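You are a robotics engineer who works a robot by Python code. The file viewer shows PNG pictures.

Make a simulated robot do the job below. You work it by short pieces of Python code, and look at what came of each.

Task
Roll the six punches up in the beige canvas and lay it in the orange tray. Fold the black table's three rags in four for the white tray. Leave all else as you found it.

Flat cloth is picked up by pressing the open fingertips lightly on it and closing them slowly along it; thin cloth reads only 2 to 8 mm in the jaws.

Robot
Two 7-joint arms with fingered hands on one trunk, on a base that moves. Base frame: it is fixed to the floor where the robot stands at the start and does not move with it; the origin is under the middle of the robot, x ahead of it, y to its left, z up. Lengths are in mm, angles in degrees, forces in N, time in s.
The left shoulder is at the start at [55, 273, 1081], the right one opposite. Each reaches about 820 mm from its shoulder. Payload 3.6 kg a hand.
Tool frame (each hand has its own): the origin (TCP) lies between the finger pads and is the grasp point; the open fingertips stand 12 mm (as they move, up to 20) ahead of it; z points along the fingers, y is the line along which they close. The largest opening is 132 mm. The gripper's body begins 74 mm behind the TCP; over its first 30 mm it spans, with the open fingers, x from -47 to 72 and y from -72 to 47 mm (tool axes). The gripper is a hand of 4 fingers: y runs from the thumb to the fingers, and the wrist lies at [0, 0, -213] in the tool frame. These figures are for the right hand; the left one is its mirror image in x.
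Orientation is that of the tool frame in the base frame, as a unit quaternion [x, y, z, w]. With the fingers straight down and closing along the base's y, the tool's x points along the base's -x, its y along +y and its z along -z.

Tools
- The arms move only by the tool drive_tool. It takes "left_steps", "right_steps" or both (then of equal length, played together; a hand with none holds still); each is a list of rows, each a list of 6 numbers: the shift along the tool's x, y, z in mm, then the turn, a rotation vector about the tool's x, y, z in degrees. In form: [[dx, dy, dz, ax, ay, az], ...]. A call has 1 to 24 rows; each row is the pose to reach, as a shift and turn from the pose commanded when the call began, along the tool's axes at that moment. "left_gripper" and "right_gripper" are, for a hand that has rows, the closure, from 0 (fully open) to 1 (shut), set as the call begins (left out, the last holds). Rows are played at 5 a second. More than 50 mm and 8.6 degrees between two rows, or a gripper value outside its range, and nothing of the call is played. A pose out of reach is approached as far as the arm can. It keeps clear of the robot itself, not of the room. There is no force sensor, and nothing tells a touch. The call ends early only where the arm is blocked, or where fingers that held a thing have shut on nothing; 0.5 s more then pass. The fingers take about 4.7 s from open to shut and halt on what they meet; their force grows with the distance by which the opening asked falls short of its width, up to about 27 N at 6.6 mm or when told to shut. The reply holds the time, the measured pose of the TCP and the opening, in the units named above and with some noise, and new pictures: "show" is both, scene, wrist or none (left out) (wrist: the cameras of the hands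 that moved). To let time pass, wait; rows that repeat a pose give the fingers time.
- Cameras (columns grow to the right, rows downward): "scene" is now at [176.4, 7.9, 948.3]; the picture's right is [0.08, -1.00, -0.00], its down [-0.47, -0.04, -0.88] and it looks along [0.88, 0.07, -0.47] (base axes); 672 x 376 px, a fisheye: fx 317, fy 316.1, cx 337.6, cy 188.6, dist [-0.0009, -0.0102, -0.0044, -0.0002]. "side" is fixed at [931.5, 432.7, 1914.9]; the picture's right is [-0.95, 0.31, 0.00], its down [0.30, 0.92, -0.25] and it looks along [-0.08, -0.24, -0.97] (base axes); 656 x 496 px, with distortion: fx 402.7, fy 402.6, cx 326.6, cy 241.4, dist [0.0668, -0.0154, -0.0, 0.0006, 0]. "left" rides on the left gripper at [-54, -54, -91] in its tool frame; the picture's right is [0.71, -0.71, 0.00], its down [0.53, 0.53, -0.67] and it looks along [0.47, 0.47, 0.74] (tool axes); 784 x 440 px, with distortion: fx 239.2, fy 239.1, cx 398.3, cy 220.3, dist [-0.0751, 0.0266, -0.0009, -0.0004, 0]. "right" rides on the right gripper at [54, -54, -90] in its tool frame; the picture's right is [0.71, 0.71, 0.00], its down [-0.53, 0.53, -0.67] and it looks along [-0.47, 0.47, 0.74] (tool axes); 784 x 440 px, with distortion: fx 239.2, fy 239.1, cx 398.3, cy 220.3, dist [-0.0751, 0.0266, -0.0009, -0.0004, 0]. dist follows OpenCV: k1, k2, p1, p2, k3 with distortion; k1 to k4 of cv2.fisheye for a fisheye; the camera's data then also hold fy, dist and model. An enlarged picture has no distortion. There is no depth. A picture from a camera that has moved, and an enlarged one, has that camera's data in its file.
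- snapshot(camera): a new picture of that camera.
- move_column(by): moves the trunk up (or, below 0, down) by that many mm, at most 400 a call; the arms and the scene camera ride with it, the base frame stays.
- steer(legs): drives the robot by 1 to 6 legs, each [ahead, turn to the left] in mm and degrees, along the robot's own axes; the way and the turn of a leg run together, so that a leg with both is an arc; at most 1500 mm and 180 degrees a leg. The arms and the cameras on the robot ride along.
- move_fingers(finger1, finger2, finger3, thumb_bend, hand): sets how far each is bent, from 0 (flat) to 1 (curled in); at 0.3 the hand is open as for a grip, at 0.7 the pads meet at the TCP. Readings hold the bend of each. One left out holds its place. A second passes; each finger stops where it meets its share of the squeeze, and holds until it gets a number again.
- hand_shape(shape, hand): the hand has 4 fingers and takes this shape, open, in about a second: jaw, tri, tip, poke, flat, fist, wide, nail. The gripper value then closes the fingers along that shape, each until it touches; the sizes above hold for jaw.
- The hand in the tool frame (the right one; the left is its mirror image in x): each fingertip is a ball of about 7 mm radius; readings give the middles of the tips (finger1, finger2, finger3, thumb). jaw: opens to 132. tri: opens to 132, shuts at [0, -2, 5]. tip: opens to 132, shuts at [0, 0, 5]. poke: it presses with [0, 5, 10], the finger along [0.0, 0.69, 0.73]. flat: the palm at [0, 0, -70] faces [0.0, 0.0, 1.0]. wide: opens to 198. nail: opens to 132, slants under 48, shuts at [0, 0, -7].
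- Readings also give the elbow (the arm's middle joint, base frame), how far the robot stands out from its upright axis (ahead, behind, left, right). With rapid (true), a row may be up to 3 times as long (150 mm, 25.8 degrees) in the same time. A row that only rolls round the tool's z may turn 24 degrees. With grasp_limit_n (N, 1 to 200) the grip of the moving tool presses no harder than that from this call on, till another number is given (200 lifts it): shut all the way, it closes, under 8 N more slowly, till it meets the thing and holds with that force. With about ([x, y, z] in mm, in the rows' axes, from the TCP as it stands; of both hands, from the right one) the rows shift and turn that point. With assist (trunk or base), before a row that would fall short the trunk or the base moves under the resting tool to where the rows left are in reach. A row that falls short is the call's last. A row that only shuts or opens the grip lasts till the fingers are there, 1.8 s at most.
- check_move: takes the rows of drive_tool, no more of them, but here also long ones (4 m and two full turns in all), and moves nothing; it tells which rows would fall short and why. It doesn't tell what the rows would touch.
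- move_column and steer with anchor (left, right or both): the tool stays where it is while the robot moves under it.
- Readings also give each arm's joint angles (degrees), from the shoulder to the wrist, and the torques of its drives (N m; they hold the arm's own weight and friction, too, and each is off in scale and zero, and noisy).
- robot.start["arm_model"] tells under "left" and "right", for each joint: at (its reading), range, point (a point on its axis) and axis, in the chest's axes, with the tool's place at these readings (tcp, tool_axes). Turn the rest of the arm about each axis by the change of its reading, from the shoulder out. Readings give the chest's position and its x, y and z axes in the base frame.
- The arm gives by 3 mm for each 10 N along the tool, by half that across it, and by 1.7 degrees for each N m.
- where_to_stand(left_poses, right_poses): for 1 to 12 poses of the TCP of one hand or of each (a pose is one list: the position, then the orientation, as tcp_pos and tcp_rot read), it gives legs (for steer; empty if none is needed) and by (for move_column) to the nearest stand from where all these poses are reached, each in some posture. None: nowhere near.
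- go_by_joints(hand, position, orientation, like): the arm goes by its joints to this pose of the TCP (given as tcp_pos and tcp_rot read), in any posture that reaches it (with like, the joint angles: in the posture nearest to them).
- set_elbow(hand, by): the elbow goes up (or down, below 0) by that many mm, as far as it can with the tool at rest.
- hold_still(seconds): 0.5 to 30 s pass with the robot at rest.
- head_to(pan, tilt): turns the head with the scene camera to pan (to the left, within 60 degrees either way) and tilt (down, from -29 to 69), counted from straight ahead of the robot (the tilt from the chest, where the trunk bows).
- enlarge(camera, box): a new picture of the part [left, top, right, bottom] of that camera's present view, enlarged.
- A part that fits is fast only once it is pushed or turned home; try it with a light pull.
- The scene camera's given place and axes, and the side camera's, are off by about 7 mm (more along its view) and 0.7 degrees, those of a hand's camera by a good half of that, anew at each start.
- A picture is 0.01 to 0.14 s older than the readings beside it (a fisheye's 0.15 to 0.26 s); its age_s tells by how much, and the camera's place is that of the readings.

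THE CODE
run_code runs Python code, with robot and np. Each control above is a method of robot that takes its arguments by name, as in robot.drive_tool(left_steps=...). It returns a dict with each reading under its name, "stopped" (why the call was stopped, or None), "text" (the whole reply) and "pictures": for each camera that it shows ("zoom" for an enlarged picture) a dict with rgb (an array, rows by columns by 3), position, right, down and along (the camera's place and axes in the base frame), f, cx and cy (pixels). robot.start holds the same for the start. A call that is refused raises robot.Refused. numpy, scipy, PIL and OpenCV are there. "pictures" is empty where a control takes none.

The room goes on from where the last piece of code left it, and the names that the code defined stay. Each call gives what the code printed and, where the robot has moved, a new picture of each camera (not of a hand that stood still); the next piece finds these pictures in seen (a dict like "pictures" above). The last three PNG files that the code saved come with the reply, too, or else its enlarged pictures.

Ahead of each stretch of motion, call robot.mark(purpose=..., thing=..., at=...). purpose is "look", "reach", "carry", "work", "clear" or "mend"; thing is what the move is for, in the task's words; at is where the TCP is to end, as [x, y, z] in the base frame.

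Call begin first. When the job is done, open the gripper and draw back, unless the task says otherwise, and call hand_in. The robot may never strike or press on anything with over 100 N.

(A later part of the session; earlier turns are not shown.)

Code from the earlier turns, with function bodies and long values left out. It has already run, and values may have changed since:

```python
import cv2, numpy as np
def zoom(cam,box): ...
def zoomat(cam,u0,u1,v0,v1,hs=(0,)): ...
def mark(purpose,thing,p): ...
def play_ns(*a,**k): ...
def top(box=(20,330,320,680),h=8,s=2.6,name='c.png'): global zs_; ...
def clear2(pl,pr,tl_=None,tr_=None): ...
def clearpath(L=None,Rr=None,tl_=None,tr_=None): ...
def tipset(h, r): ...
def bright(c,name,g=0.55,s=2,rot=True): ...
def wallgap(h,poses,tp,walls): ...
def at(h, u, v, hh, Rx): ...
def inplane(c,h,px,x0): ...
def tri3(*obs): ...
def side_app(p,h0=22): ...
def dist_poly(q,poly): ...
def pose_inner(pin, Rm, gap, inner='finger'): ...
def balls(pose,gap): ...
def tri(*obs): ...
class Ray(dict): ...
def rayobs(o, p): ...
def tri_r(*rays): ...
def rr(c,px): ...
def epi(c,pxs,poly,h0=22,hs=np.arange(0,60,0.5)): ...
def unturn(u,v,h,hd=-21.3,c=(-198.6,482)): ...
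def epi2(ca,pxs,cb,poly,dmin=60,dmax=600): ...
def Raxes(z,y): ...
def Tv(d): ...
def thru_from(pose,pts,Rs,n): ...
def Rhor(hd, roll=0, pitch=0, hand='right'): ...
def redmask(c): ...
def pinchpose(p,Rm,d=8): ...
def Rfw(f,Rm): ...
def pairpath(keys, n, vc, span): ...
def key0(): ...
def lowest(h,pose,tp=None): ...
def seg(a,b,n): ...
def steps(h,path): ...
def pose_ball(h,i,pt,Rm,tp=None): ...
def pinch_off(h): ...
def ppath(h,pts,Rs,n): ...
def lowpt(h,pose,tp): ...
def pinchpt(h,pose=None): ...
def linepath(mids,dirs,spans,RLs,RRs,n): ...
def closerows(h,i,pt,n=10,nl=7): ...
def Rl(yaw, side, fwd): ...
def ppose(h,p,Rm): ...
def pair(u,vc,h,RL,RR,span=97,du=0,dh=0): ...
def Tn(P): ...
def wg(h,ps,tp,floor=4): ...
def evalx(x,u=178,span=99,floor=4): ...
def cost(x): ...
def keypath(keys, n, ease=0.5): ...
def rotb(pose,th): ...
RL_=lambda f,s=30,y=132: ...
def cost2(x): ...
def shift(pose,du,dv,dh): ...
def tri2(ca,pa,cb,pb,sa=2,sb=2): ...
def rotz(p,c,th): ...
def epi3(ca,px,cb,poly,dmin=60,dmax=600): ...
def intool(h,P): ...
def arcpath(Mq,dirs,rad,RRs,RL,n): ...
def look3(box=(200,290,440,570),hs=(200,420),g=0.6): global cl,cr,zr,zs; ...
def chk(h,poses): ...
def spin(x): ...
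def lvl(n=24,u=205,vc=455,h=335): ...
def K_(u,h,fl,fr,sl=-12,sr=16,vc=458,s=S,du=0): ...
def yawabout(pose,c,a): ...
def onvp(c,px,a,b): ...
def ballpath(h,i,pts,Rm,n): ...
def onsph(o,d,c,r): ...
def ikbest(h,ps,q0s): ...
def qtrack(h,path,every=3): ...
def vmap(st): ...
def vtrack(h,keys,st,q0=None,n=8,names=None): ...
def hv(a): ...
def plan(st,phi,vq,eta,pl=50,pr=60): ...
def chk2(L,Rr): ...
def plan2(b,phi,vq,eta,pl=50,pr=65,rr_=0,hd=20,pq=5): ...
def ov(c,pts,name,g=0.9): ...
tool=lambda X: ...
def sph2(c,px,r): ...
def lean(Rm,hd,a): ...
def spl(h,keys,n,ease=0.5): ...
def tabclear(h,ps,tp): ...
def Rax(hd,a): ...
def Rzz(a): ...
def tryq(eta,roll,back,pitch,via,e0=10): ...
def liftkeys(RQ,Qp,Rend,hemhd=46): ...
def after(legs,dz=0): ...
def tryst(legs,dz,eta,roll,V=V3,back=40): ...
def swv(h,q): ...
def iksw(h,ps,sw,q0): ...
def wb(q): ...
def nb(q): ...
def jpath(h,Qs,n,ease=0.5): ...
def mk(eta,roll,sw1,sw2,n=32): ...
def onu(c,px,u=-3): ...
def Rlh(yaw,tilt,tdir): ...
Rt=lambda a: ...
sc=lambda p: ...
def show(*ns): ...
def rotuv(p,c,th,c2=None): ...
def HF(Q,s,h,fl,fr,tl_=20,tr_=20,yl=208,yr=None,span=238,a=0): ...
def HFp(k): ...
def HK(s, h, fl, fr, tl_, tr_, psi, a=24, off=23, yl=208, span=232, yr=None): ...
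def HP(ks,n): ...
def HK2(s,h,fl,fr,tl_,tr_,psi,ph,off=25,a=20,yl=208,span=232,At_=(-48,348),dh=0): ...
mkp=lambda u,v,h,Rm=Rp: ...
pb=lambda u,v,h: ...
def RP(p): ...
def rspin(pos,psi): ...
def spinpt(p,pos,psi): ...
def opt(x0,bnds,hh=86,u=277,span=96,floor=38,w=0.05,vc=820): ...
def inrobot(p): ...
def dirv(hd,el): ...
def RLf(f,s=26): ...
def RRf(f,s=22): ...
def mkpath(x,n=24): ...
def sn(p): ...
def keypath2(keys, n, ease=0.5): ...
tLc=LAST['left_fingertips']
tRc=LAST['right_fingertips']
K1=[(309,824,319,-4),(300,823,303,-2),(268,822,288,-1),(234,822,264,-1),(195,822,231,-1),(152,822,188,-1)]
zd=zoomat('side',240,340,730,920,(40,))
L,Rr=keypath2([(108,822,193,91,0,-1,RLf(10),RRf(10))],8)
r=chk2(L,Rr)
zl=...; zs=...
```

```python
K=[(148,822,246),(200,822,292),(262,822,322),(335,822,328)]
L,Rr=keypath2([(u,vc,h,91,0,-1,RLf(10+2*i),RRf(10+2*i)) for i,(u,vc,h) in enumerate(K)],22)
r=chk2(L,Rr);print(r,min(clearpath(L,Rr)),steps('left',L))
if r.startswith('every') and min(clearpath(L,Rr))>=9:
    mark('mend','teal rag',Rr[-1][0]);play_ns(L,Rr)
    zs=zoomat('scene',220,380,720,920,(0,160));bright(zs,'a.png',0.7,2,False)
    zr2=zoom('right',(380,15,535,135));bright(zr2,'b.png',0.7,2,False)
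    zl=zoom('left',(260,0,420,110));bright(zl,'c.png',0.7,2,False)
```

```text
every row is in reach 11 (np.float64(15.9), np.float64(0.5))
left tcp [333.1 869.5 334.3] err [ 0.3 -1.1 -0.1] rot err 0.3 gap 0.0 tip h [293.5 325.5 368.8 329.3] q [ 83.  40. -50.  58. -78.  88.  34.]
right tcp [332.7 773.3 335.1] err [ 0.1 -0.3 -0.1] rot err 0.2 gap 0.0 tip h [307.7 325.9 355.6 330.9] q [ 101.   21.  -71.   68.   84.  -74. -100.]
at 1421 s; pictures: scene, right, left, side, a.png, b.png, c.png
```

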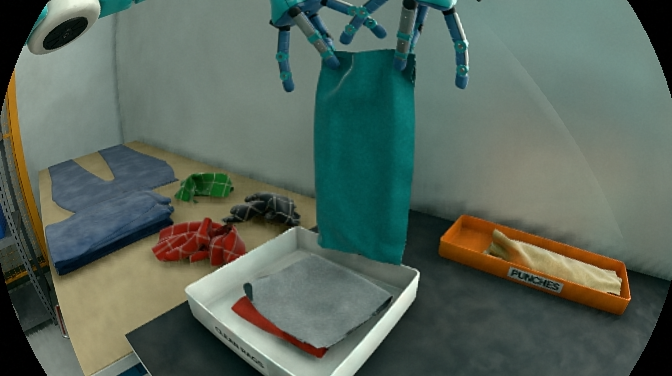

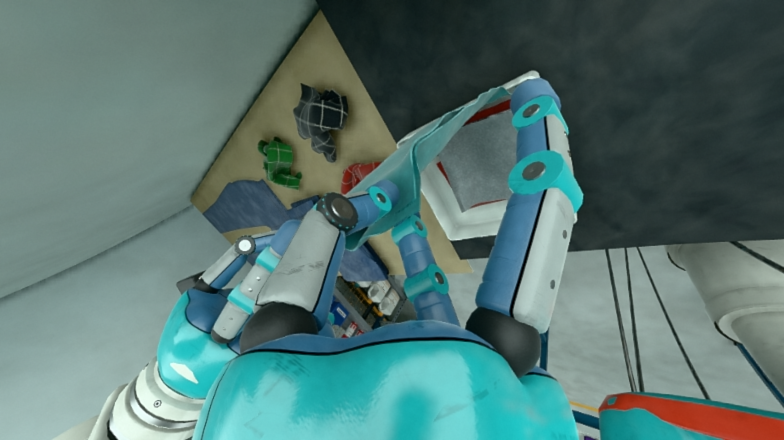

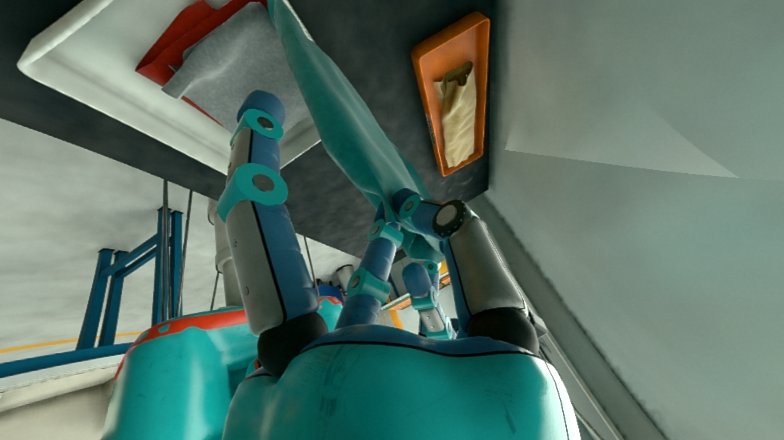

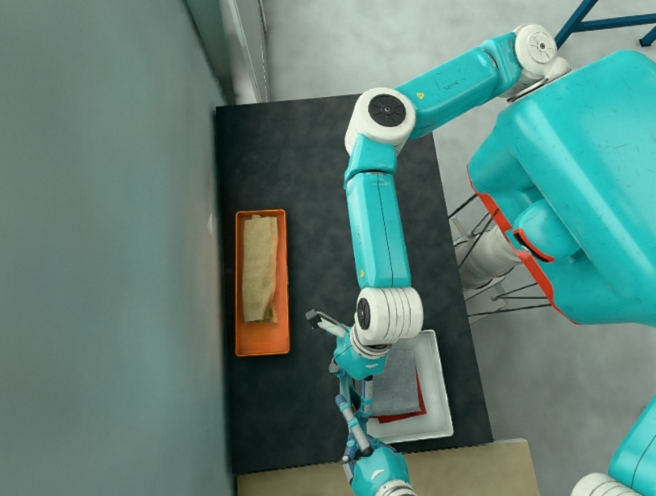

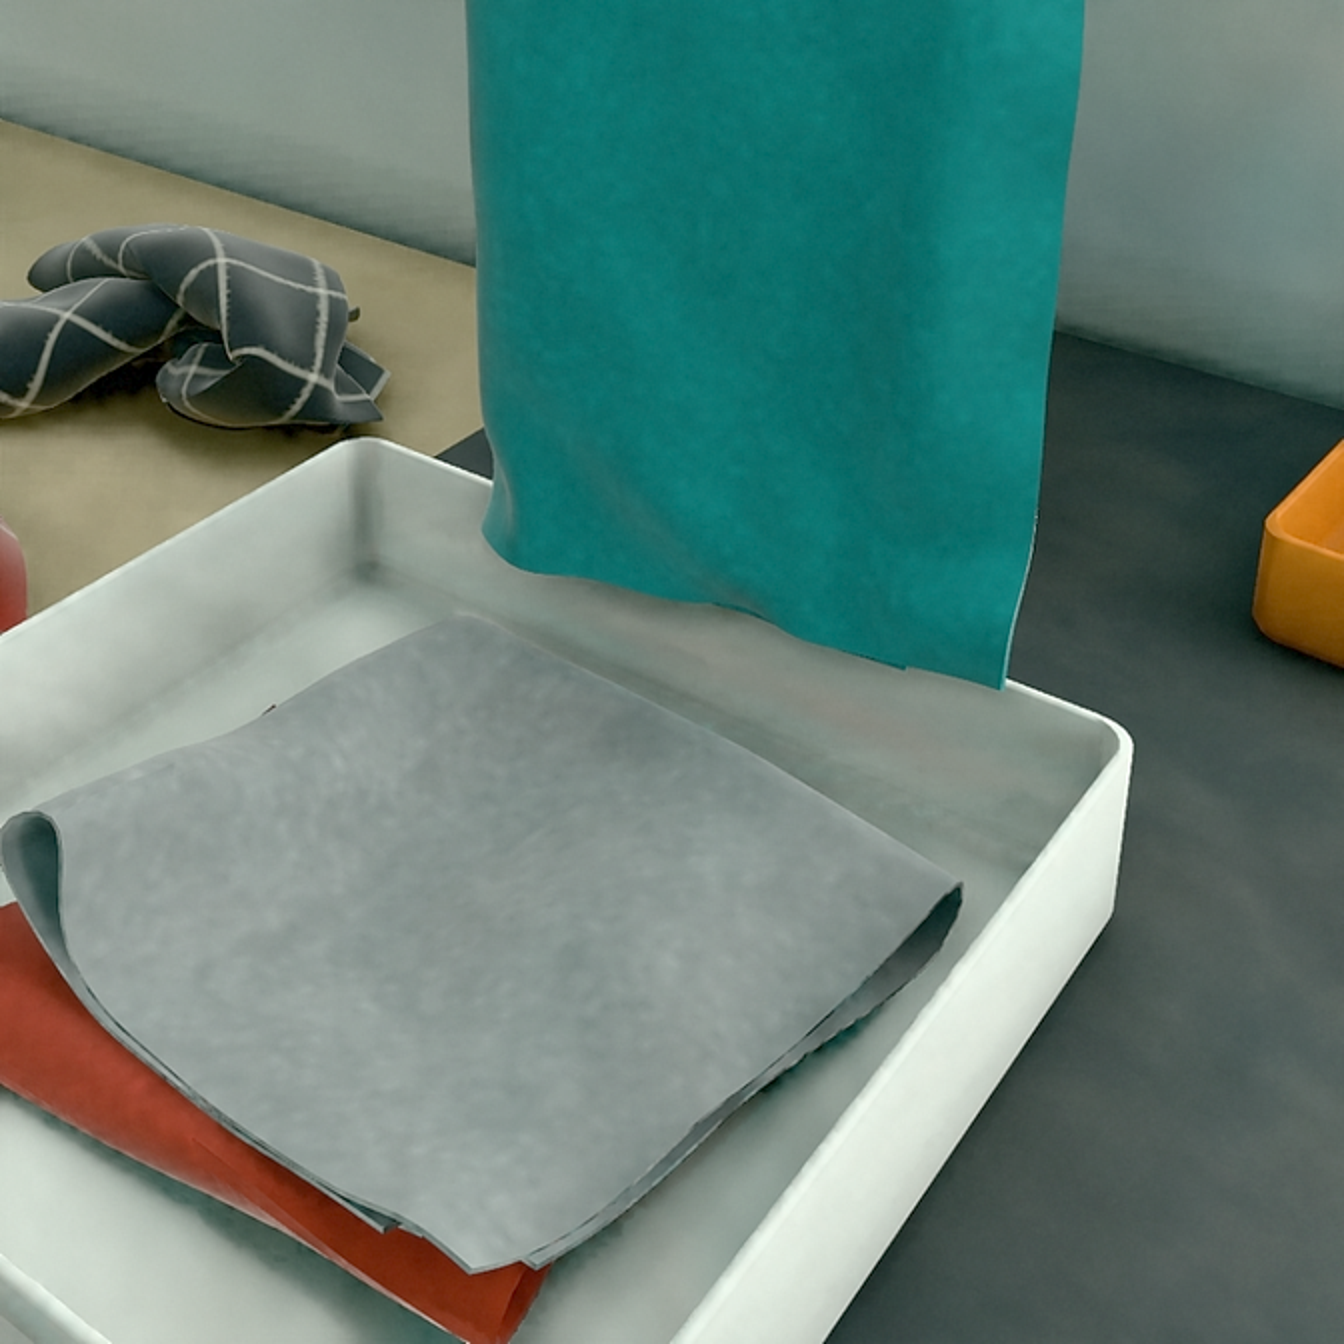

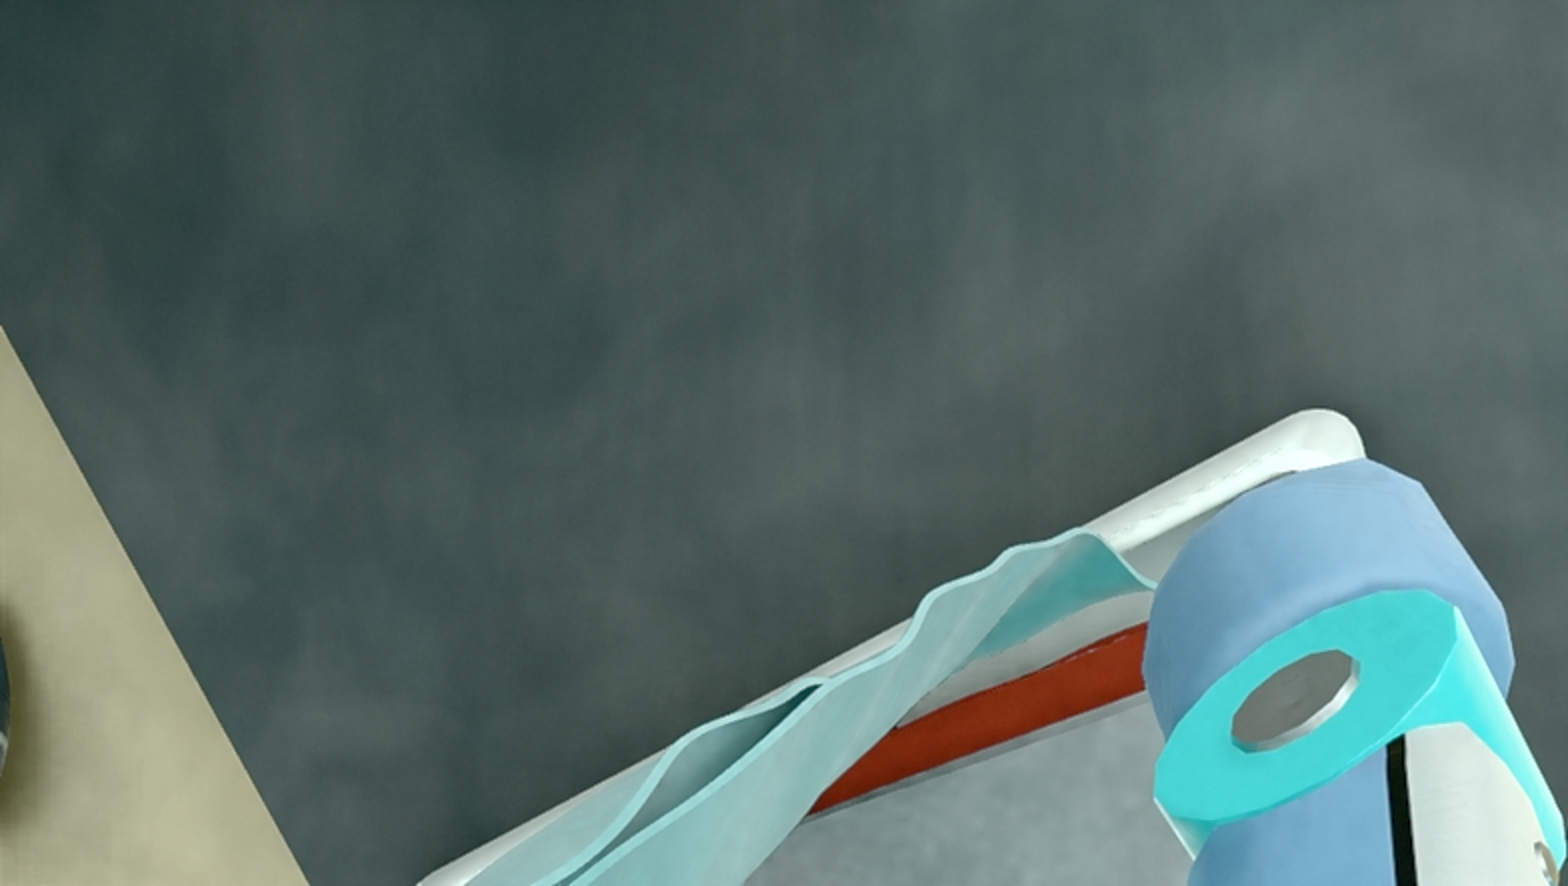

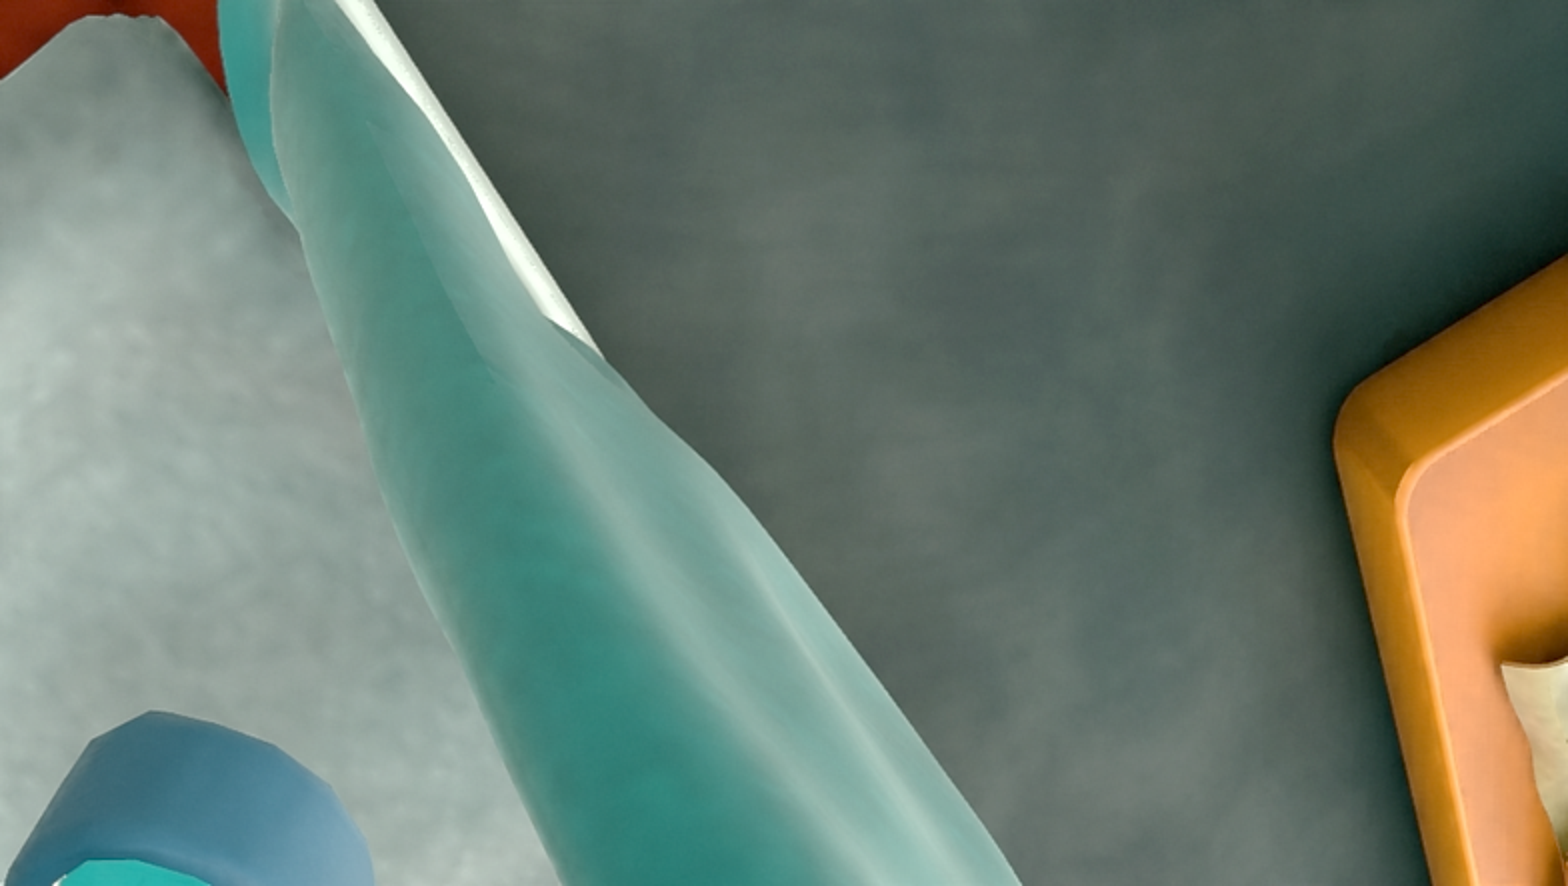

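```python
K=[(356,822,316,16),(350,822,300,16),(315,822,296,15),(275,822,293,14),(240,822,286,13),(205,822,270,12),(172,822,244,11),(144,822,212,10),(126,822,182,10)]
L,Rr=keypath2([(u,vc,h,91,0,-1,RLf(fw),RRf(fw)) for u,vc,h,fw in K],40,ease=0.35)
r=chk2(L[1::2],Rr[1::2]);print(r,min(clearpath(L,Rr)),steps('left',L))
print([((pinchpt('left',a)+pinchpt('right',b))/2).round(0).tolist() for a,b in zip(L[::3],Rr[::3])])
if r.startswith('every') and min(clearpath(L,Rr))>=9:
    mark('work','teal rag',Rr[-1][0]);play_ns(L,Rr)
    zs=zoomat('scene',150,340,720,920,(0,110));bright(zs,'a.png',0.7,2,False)
    top((80,360,690,970),40,3,'b.png')
    zl=zoom('left',(340,0,570,150));bright(zl,'c.png',0.7,2,False)
```

```text
every row is in reach 11 (np.float64(9.2), np.float64(0.3))
[[341.0, 822.0, 326.0], [355.0, 822.0, 318.0], [352.0, 822.0, 302.0], [331.0, 822.0, 295.0], [303.0, 822.0, 296.0], [277.0, 822.0, 293.0], [250.0, 822.0, 289.0], [224.0, 822.0, 280.0], [199.0, 822.0, 266.0], [178.0, 822.0, 250.0], [160.0, 822.0, 232.0], [145.0, 822.0, 214.0], [134.0, 822.0, 197.0], [126.0, 822.0, 182.0]]
left tcp [124.8 870.1 188.2] err [ 0.3 -0.4 -0.4] rot err 0.1 gap 0.0 tip h [149.9 179.6 219.9 182.6] q [ 51.  68. -48. 114. -80.  72.  50.]
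right tcp [124.2 773.1 189.1] err [-0.1 -0.5 -0.3] rot err 0.2 gap 0.0 tip h [159.7 180.3 211.4 184.1] q [ 92.  11. -80.  97.  68. -71. -59.]
at 1431 s; pictures: scene, right, left, side, a.png, b.png, c.png
```

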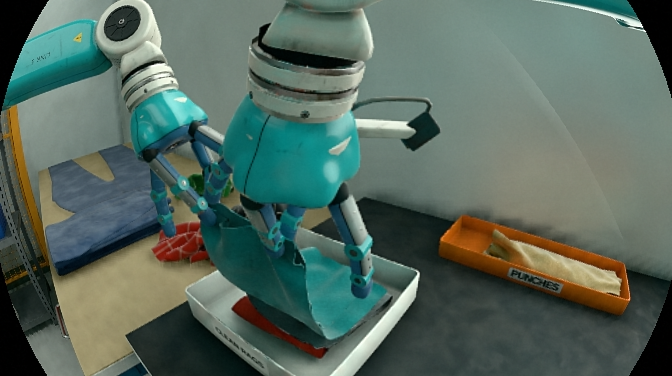

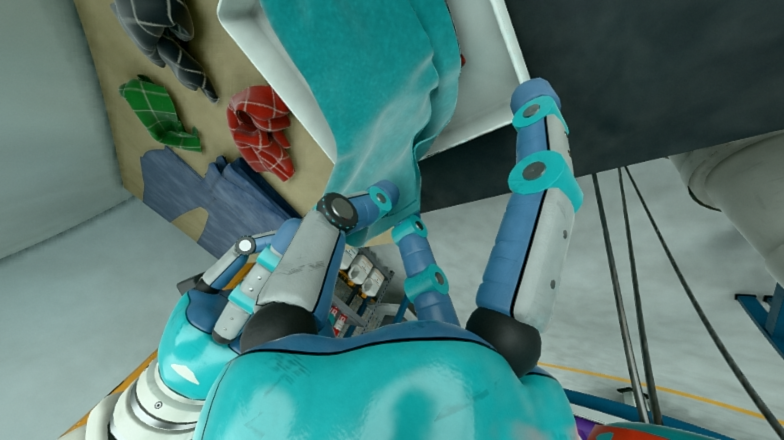

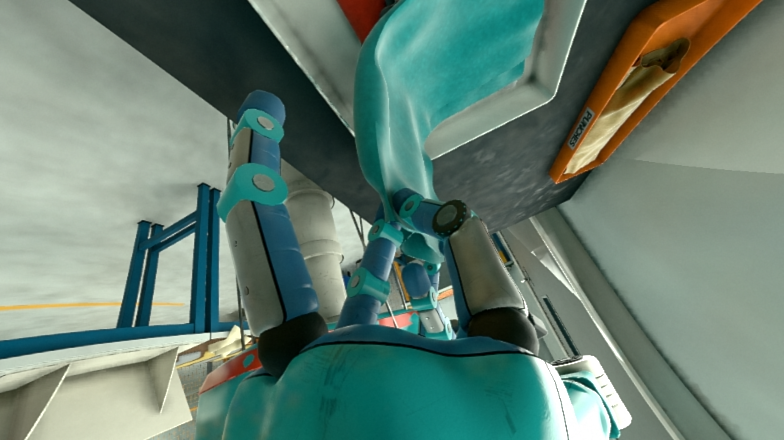

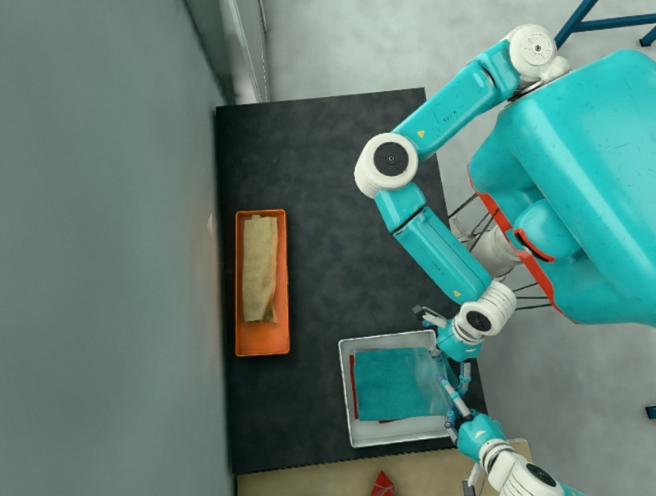

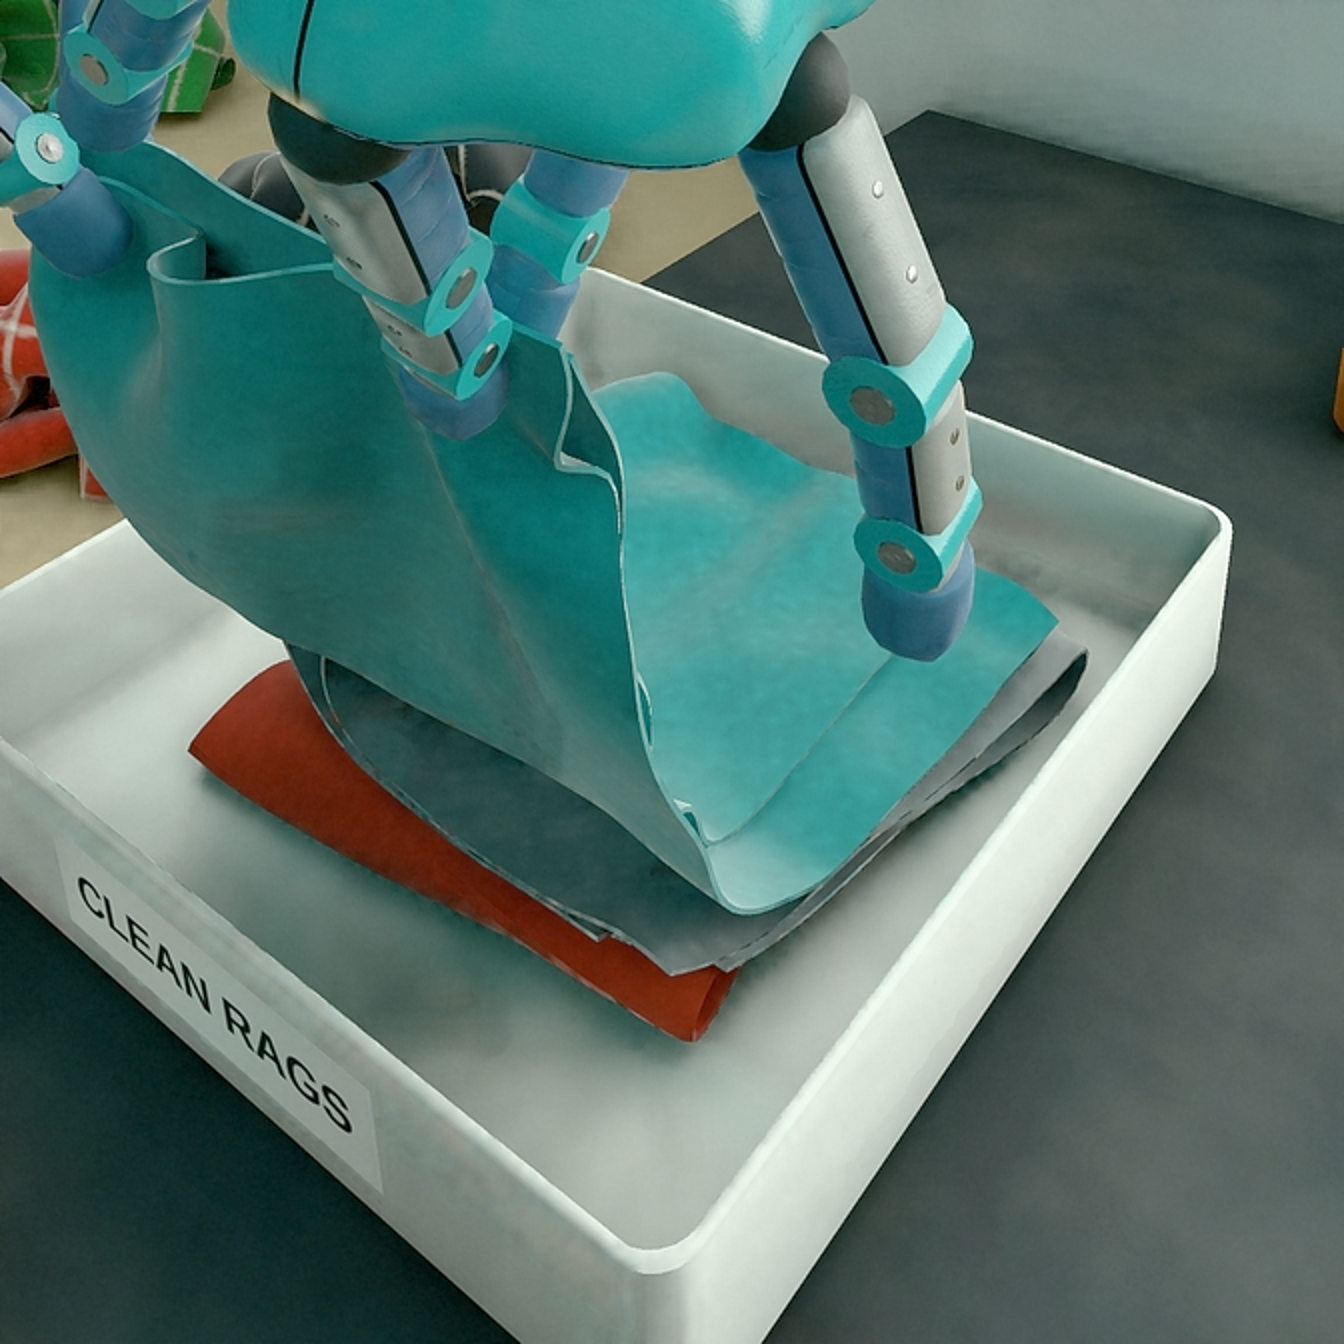

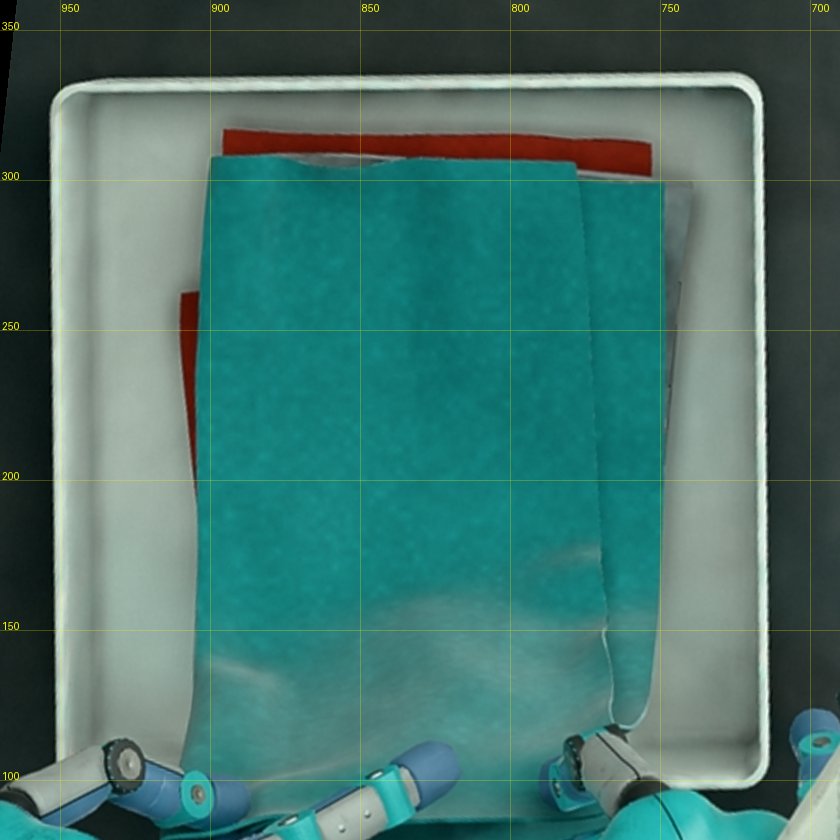

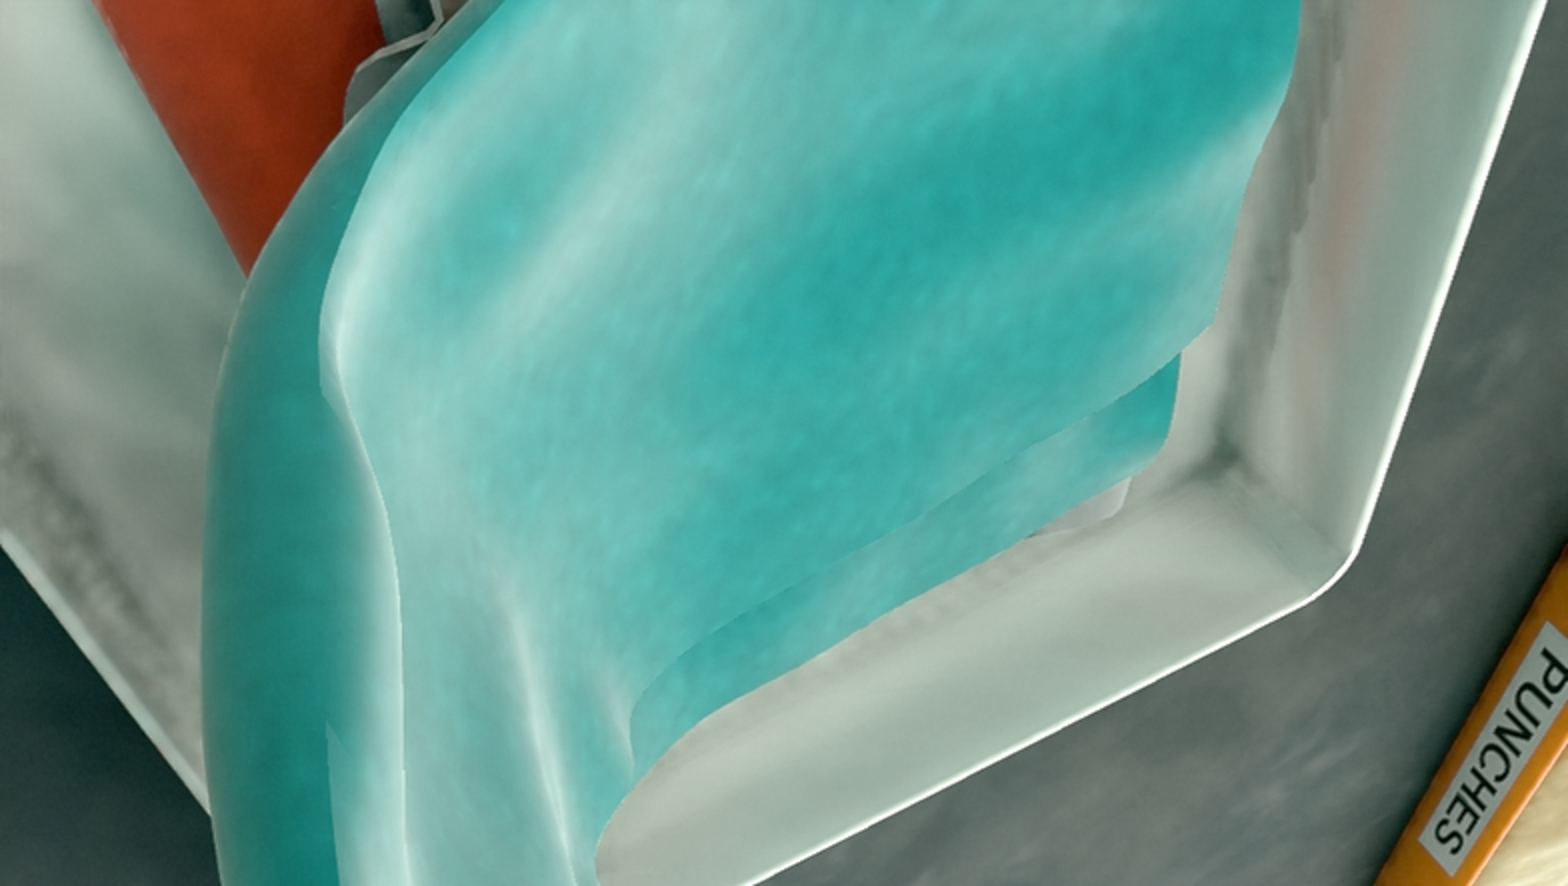

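```python
tLo=tipset('left',[93,23,96,23]);tRo=tipset('right',[93,23,96,23])
for yl,yr,sl,sr,fl,fr in [(114,98,26,22,-4,-4),(114,98,23,21,-4,-4),(118,94,24,21,-4,-4),(122,90,24,20,-4,-4),(120,92,24,20,-6,-4),(118,94,22,20,-6,-2)]:
    print((yl,yr,sl,sr,fl,fr),np.round(evalx((yl,yr,sl,sr,fl,fr,825,90),279,91,45),1),np.round(evalx((yl,yr,sl,sr,fl,fr,825,86),279,91,45),1))
RLe=Rl(118,-24,-4);RRe=Rl(94,21,-4)
K2=[(143,823,168,RLf(8),RRf(8)),(165,823,156,RLf(5),RRf(5)),(196,824,144,Rl(115,-25,1),Rl(97,22,1)),(226,824,125,Rl(117,-24,-2),Rl(95,21,-2)),(248,825,102,RLe,RRe)]
L,Rr=keypath2([(u,vc,h,91,0,-1,a,b) for u,vc,h,a,b in K2],20)
r=chk2(L,Rr);print(r,clearpath(L,Rr),min(wg('left',x,tLc,45) for x in L),min(wg('right',x,tRc,40) for x in Rr))
if r.startswith('every') and min(clearpath(L,Rr))>=8:
    mark('work','teal rag',Rr[-1][0]);play_ns(L,Rr)
    zs=zoomat('scene',130,330,730,920,(0,120));bright(zs,'a.png',0.7,2,False)
    top((80,360,690,970),50,3,'b.png')
    zr=zoom('right',(200,0,520,240));bright(zr,'c.png',0.7,2,False)
```

```text
(114, 98, 26, 22, -4, -4) [10.6  9.2  8. ] [10.6  5.2  4.2]
(114, 98, 23, 21, -4, -4) [ 9.1 12.5  9.3] [9.1 8.5 5.4]
(118, 94, 24, 21, -4, -4) [10.1 12.6  9.6] [10.1  8.6  5.6]
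(122, 90, 24, 20, -4, -4) [11.  14.  11.1] [11.  10.   7.1]
(120, 92, 24, 20, -6, -4) [ 9.2 14.7 11. ] [ 9.2 10.7  7. ]
(118, 94, 22, 20, -6, -2) [ 7.4 16.1 11. ] [ 7.4 12.1  7. ]
every row is in reach [11, 11, 11, 11, 11, 11, 11, 11, 11, 11, 11, 10, 10, 10, 10, 10, 10, 10, 10, 10] 24.14748246613408 21.261437176155347
left tcp [249.3 872.4 108.8] err [ 1.  -0.8 -0.1] rot err 0.3 gap 0.0 tip h [ 80.4 100.9 130.1 101.9] q [ 65.  38. -60.  64. -82.  84.  40.]
right tcp [247.9 776.9 109.7] err [-0.1  0.1  0. ] rot err 0.4 gap 0.0 tip h [ 78.9 102.1 133.3 103. ] q [ 79.  12. -77.  67.  83. -61. -93.]
at 1435 s; pictures: scene, right, left, side, a.png, b.png, c.png
```

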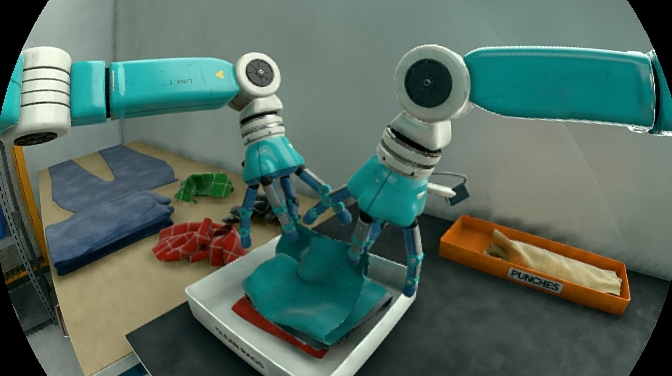

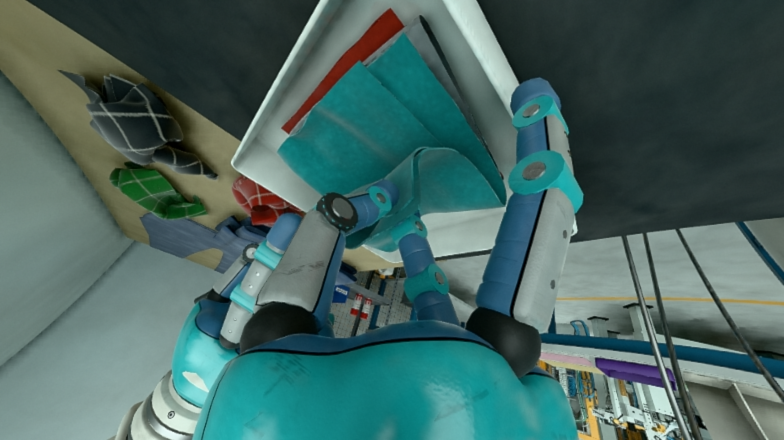

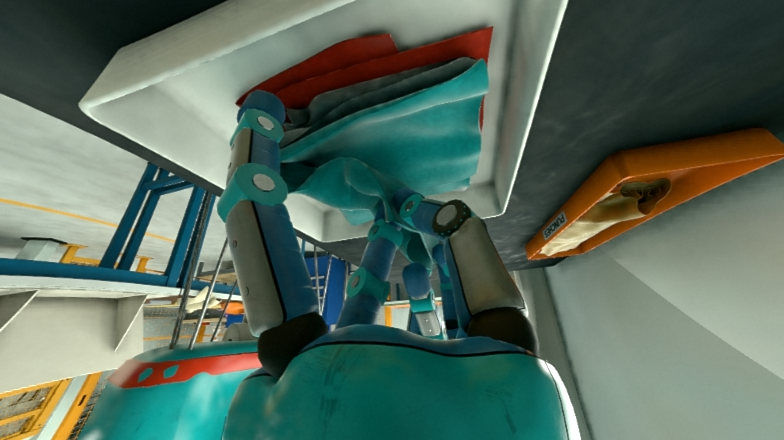

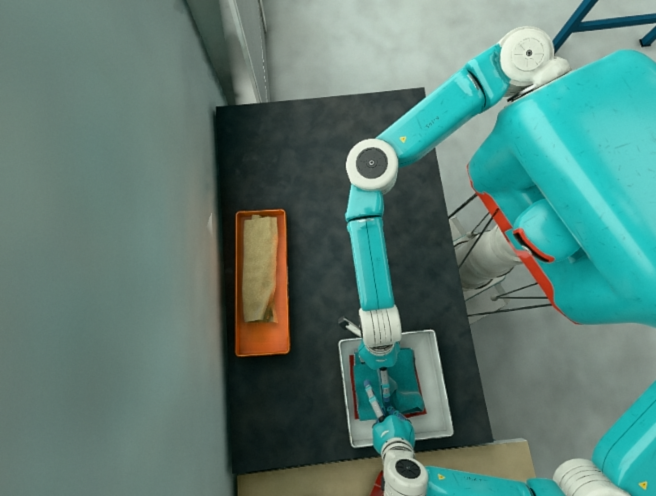

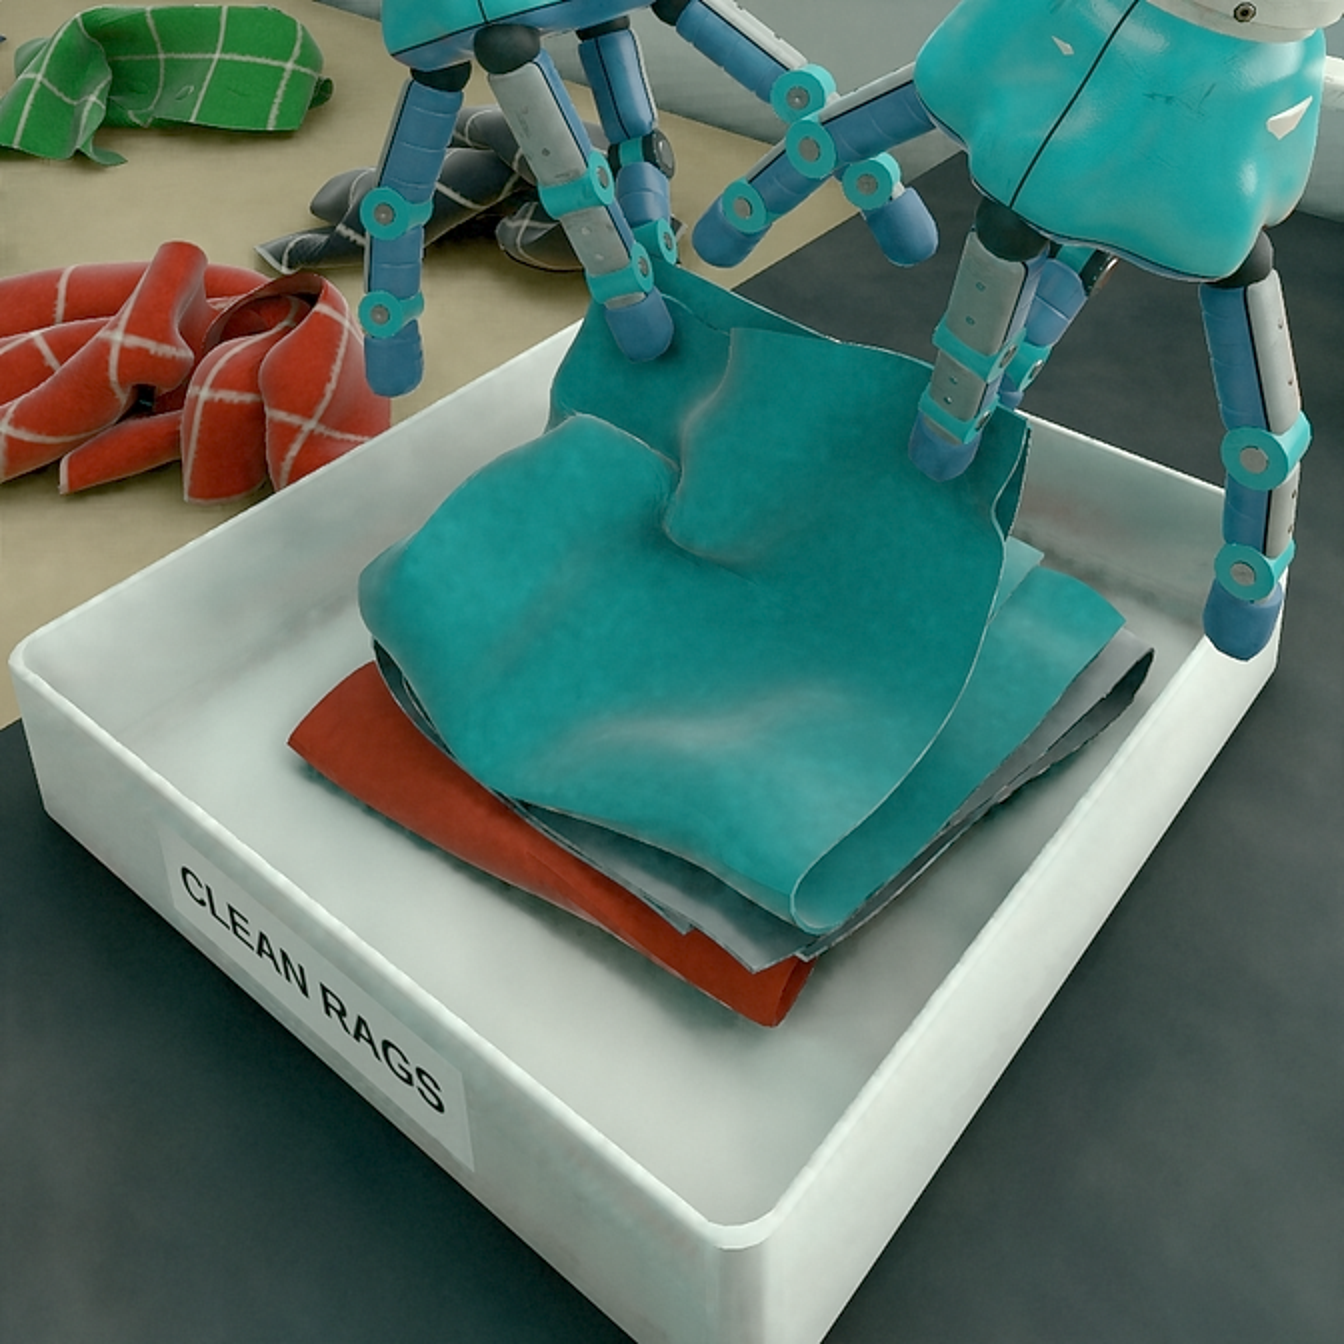

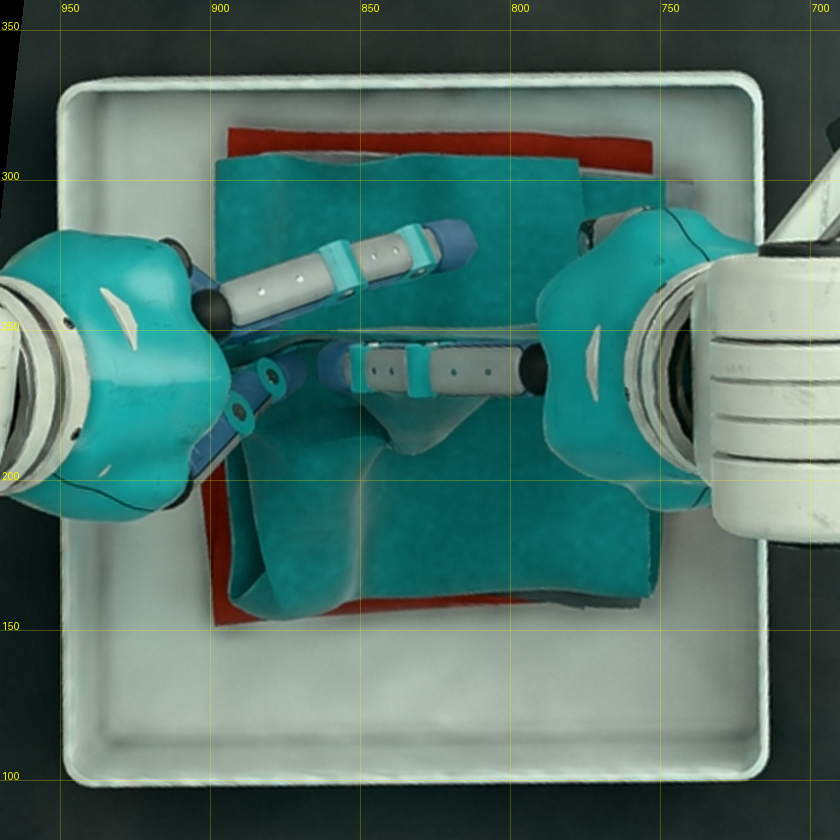

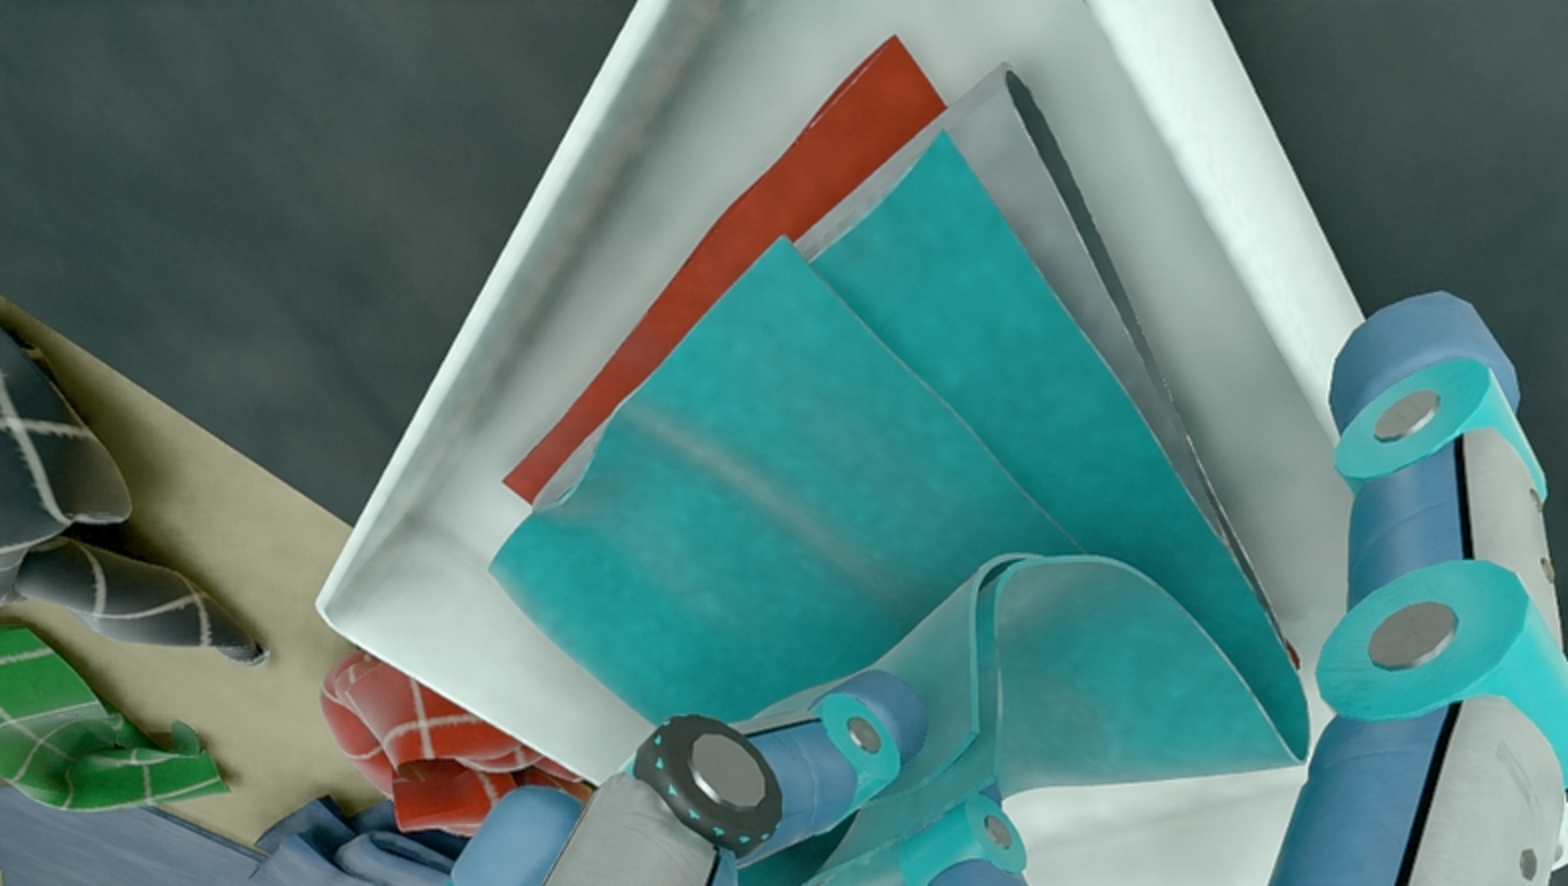

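```python
RLe=Rl(120,-24,-5);RRe=Rl(92,20,-5)
L,Rr=keypath2([(265,825,94,91,0,-1,Rl(119,-24,-4.5),Rl(93,20.5,-4.5)),(281,825,89,91,0,-1,RLe,RRe)],7)
r=chk2(L,Rr);print(r,clearpath(L,Rr),min(wg('left',x,tLc,45) for x in L),min(wg('right',x,tRc,40) for x in Rr),wg('left',L[-1],tLo,45),wg('right',Rr[-1],tRo,40),clear2(L[-1],Rr[-1],tLo,tRo)[0])
if r.startswith('every') and min(clearpath(L,Rr))>=8:
    play_ns(L,Rr)
    zs=zoomat('scene',130,330,730,920,(0,120));bright(zs,'a.png',0.7,2,False)
    top((80,360,690,970),50,3,'b.png')
    zl=zoom('left',(220,20,540,260));bright(zl,'c.png',0.7,2,False)
```

```text
every row is in reach [10, 10, 10, 10, 10, 10, 10] 12.50014347575052 10.64186320917618 15.212143621878688 19.814724820781294 15.558808354454767
left tcp [282.6 872.7  95.3] err [ 1.2 -0.5 -0.6] rot err 0.3 gap 0.0 tip h [ 68.5  87.5 114.9  88.3] q [ 69.  29. -62.  46. -82.  86.  34.]
right tcp [281.1 777.4  96.9] err [-0.   0.5  0.2] rot err 0.1 gap 0.0 tip h [ 67.1  89.4 119.4  90. ] q [  78.    9.  -75.   56.   87.  -62. -101.]
at 1437 s; pictures: scene, right, left, side, a.png, b.png, c.png
```

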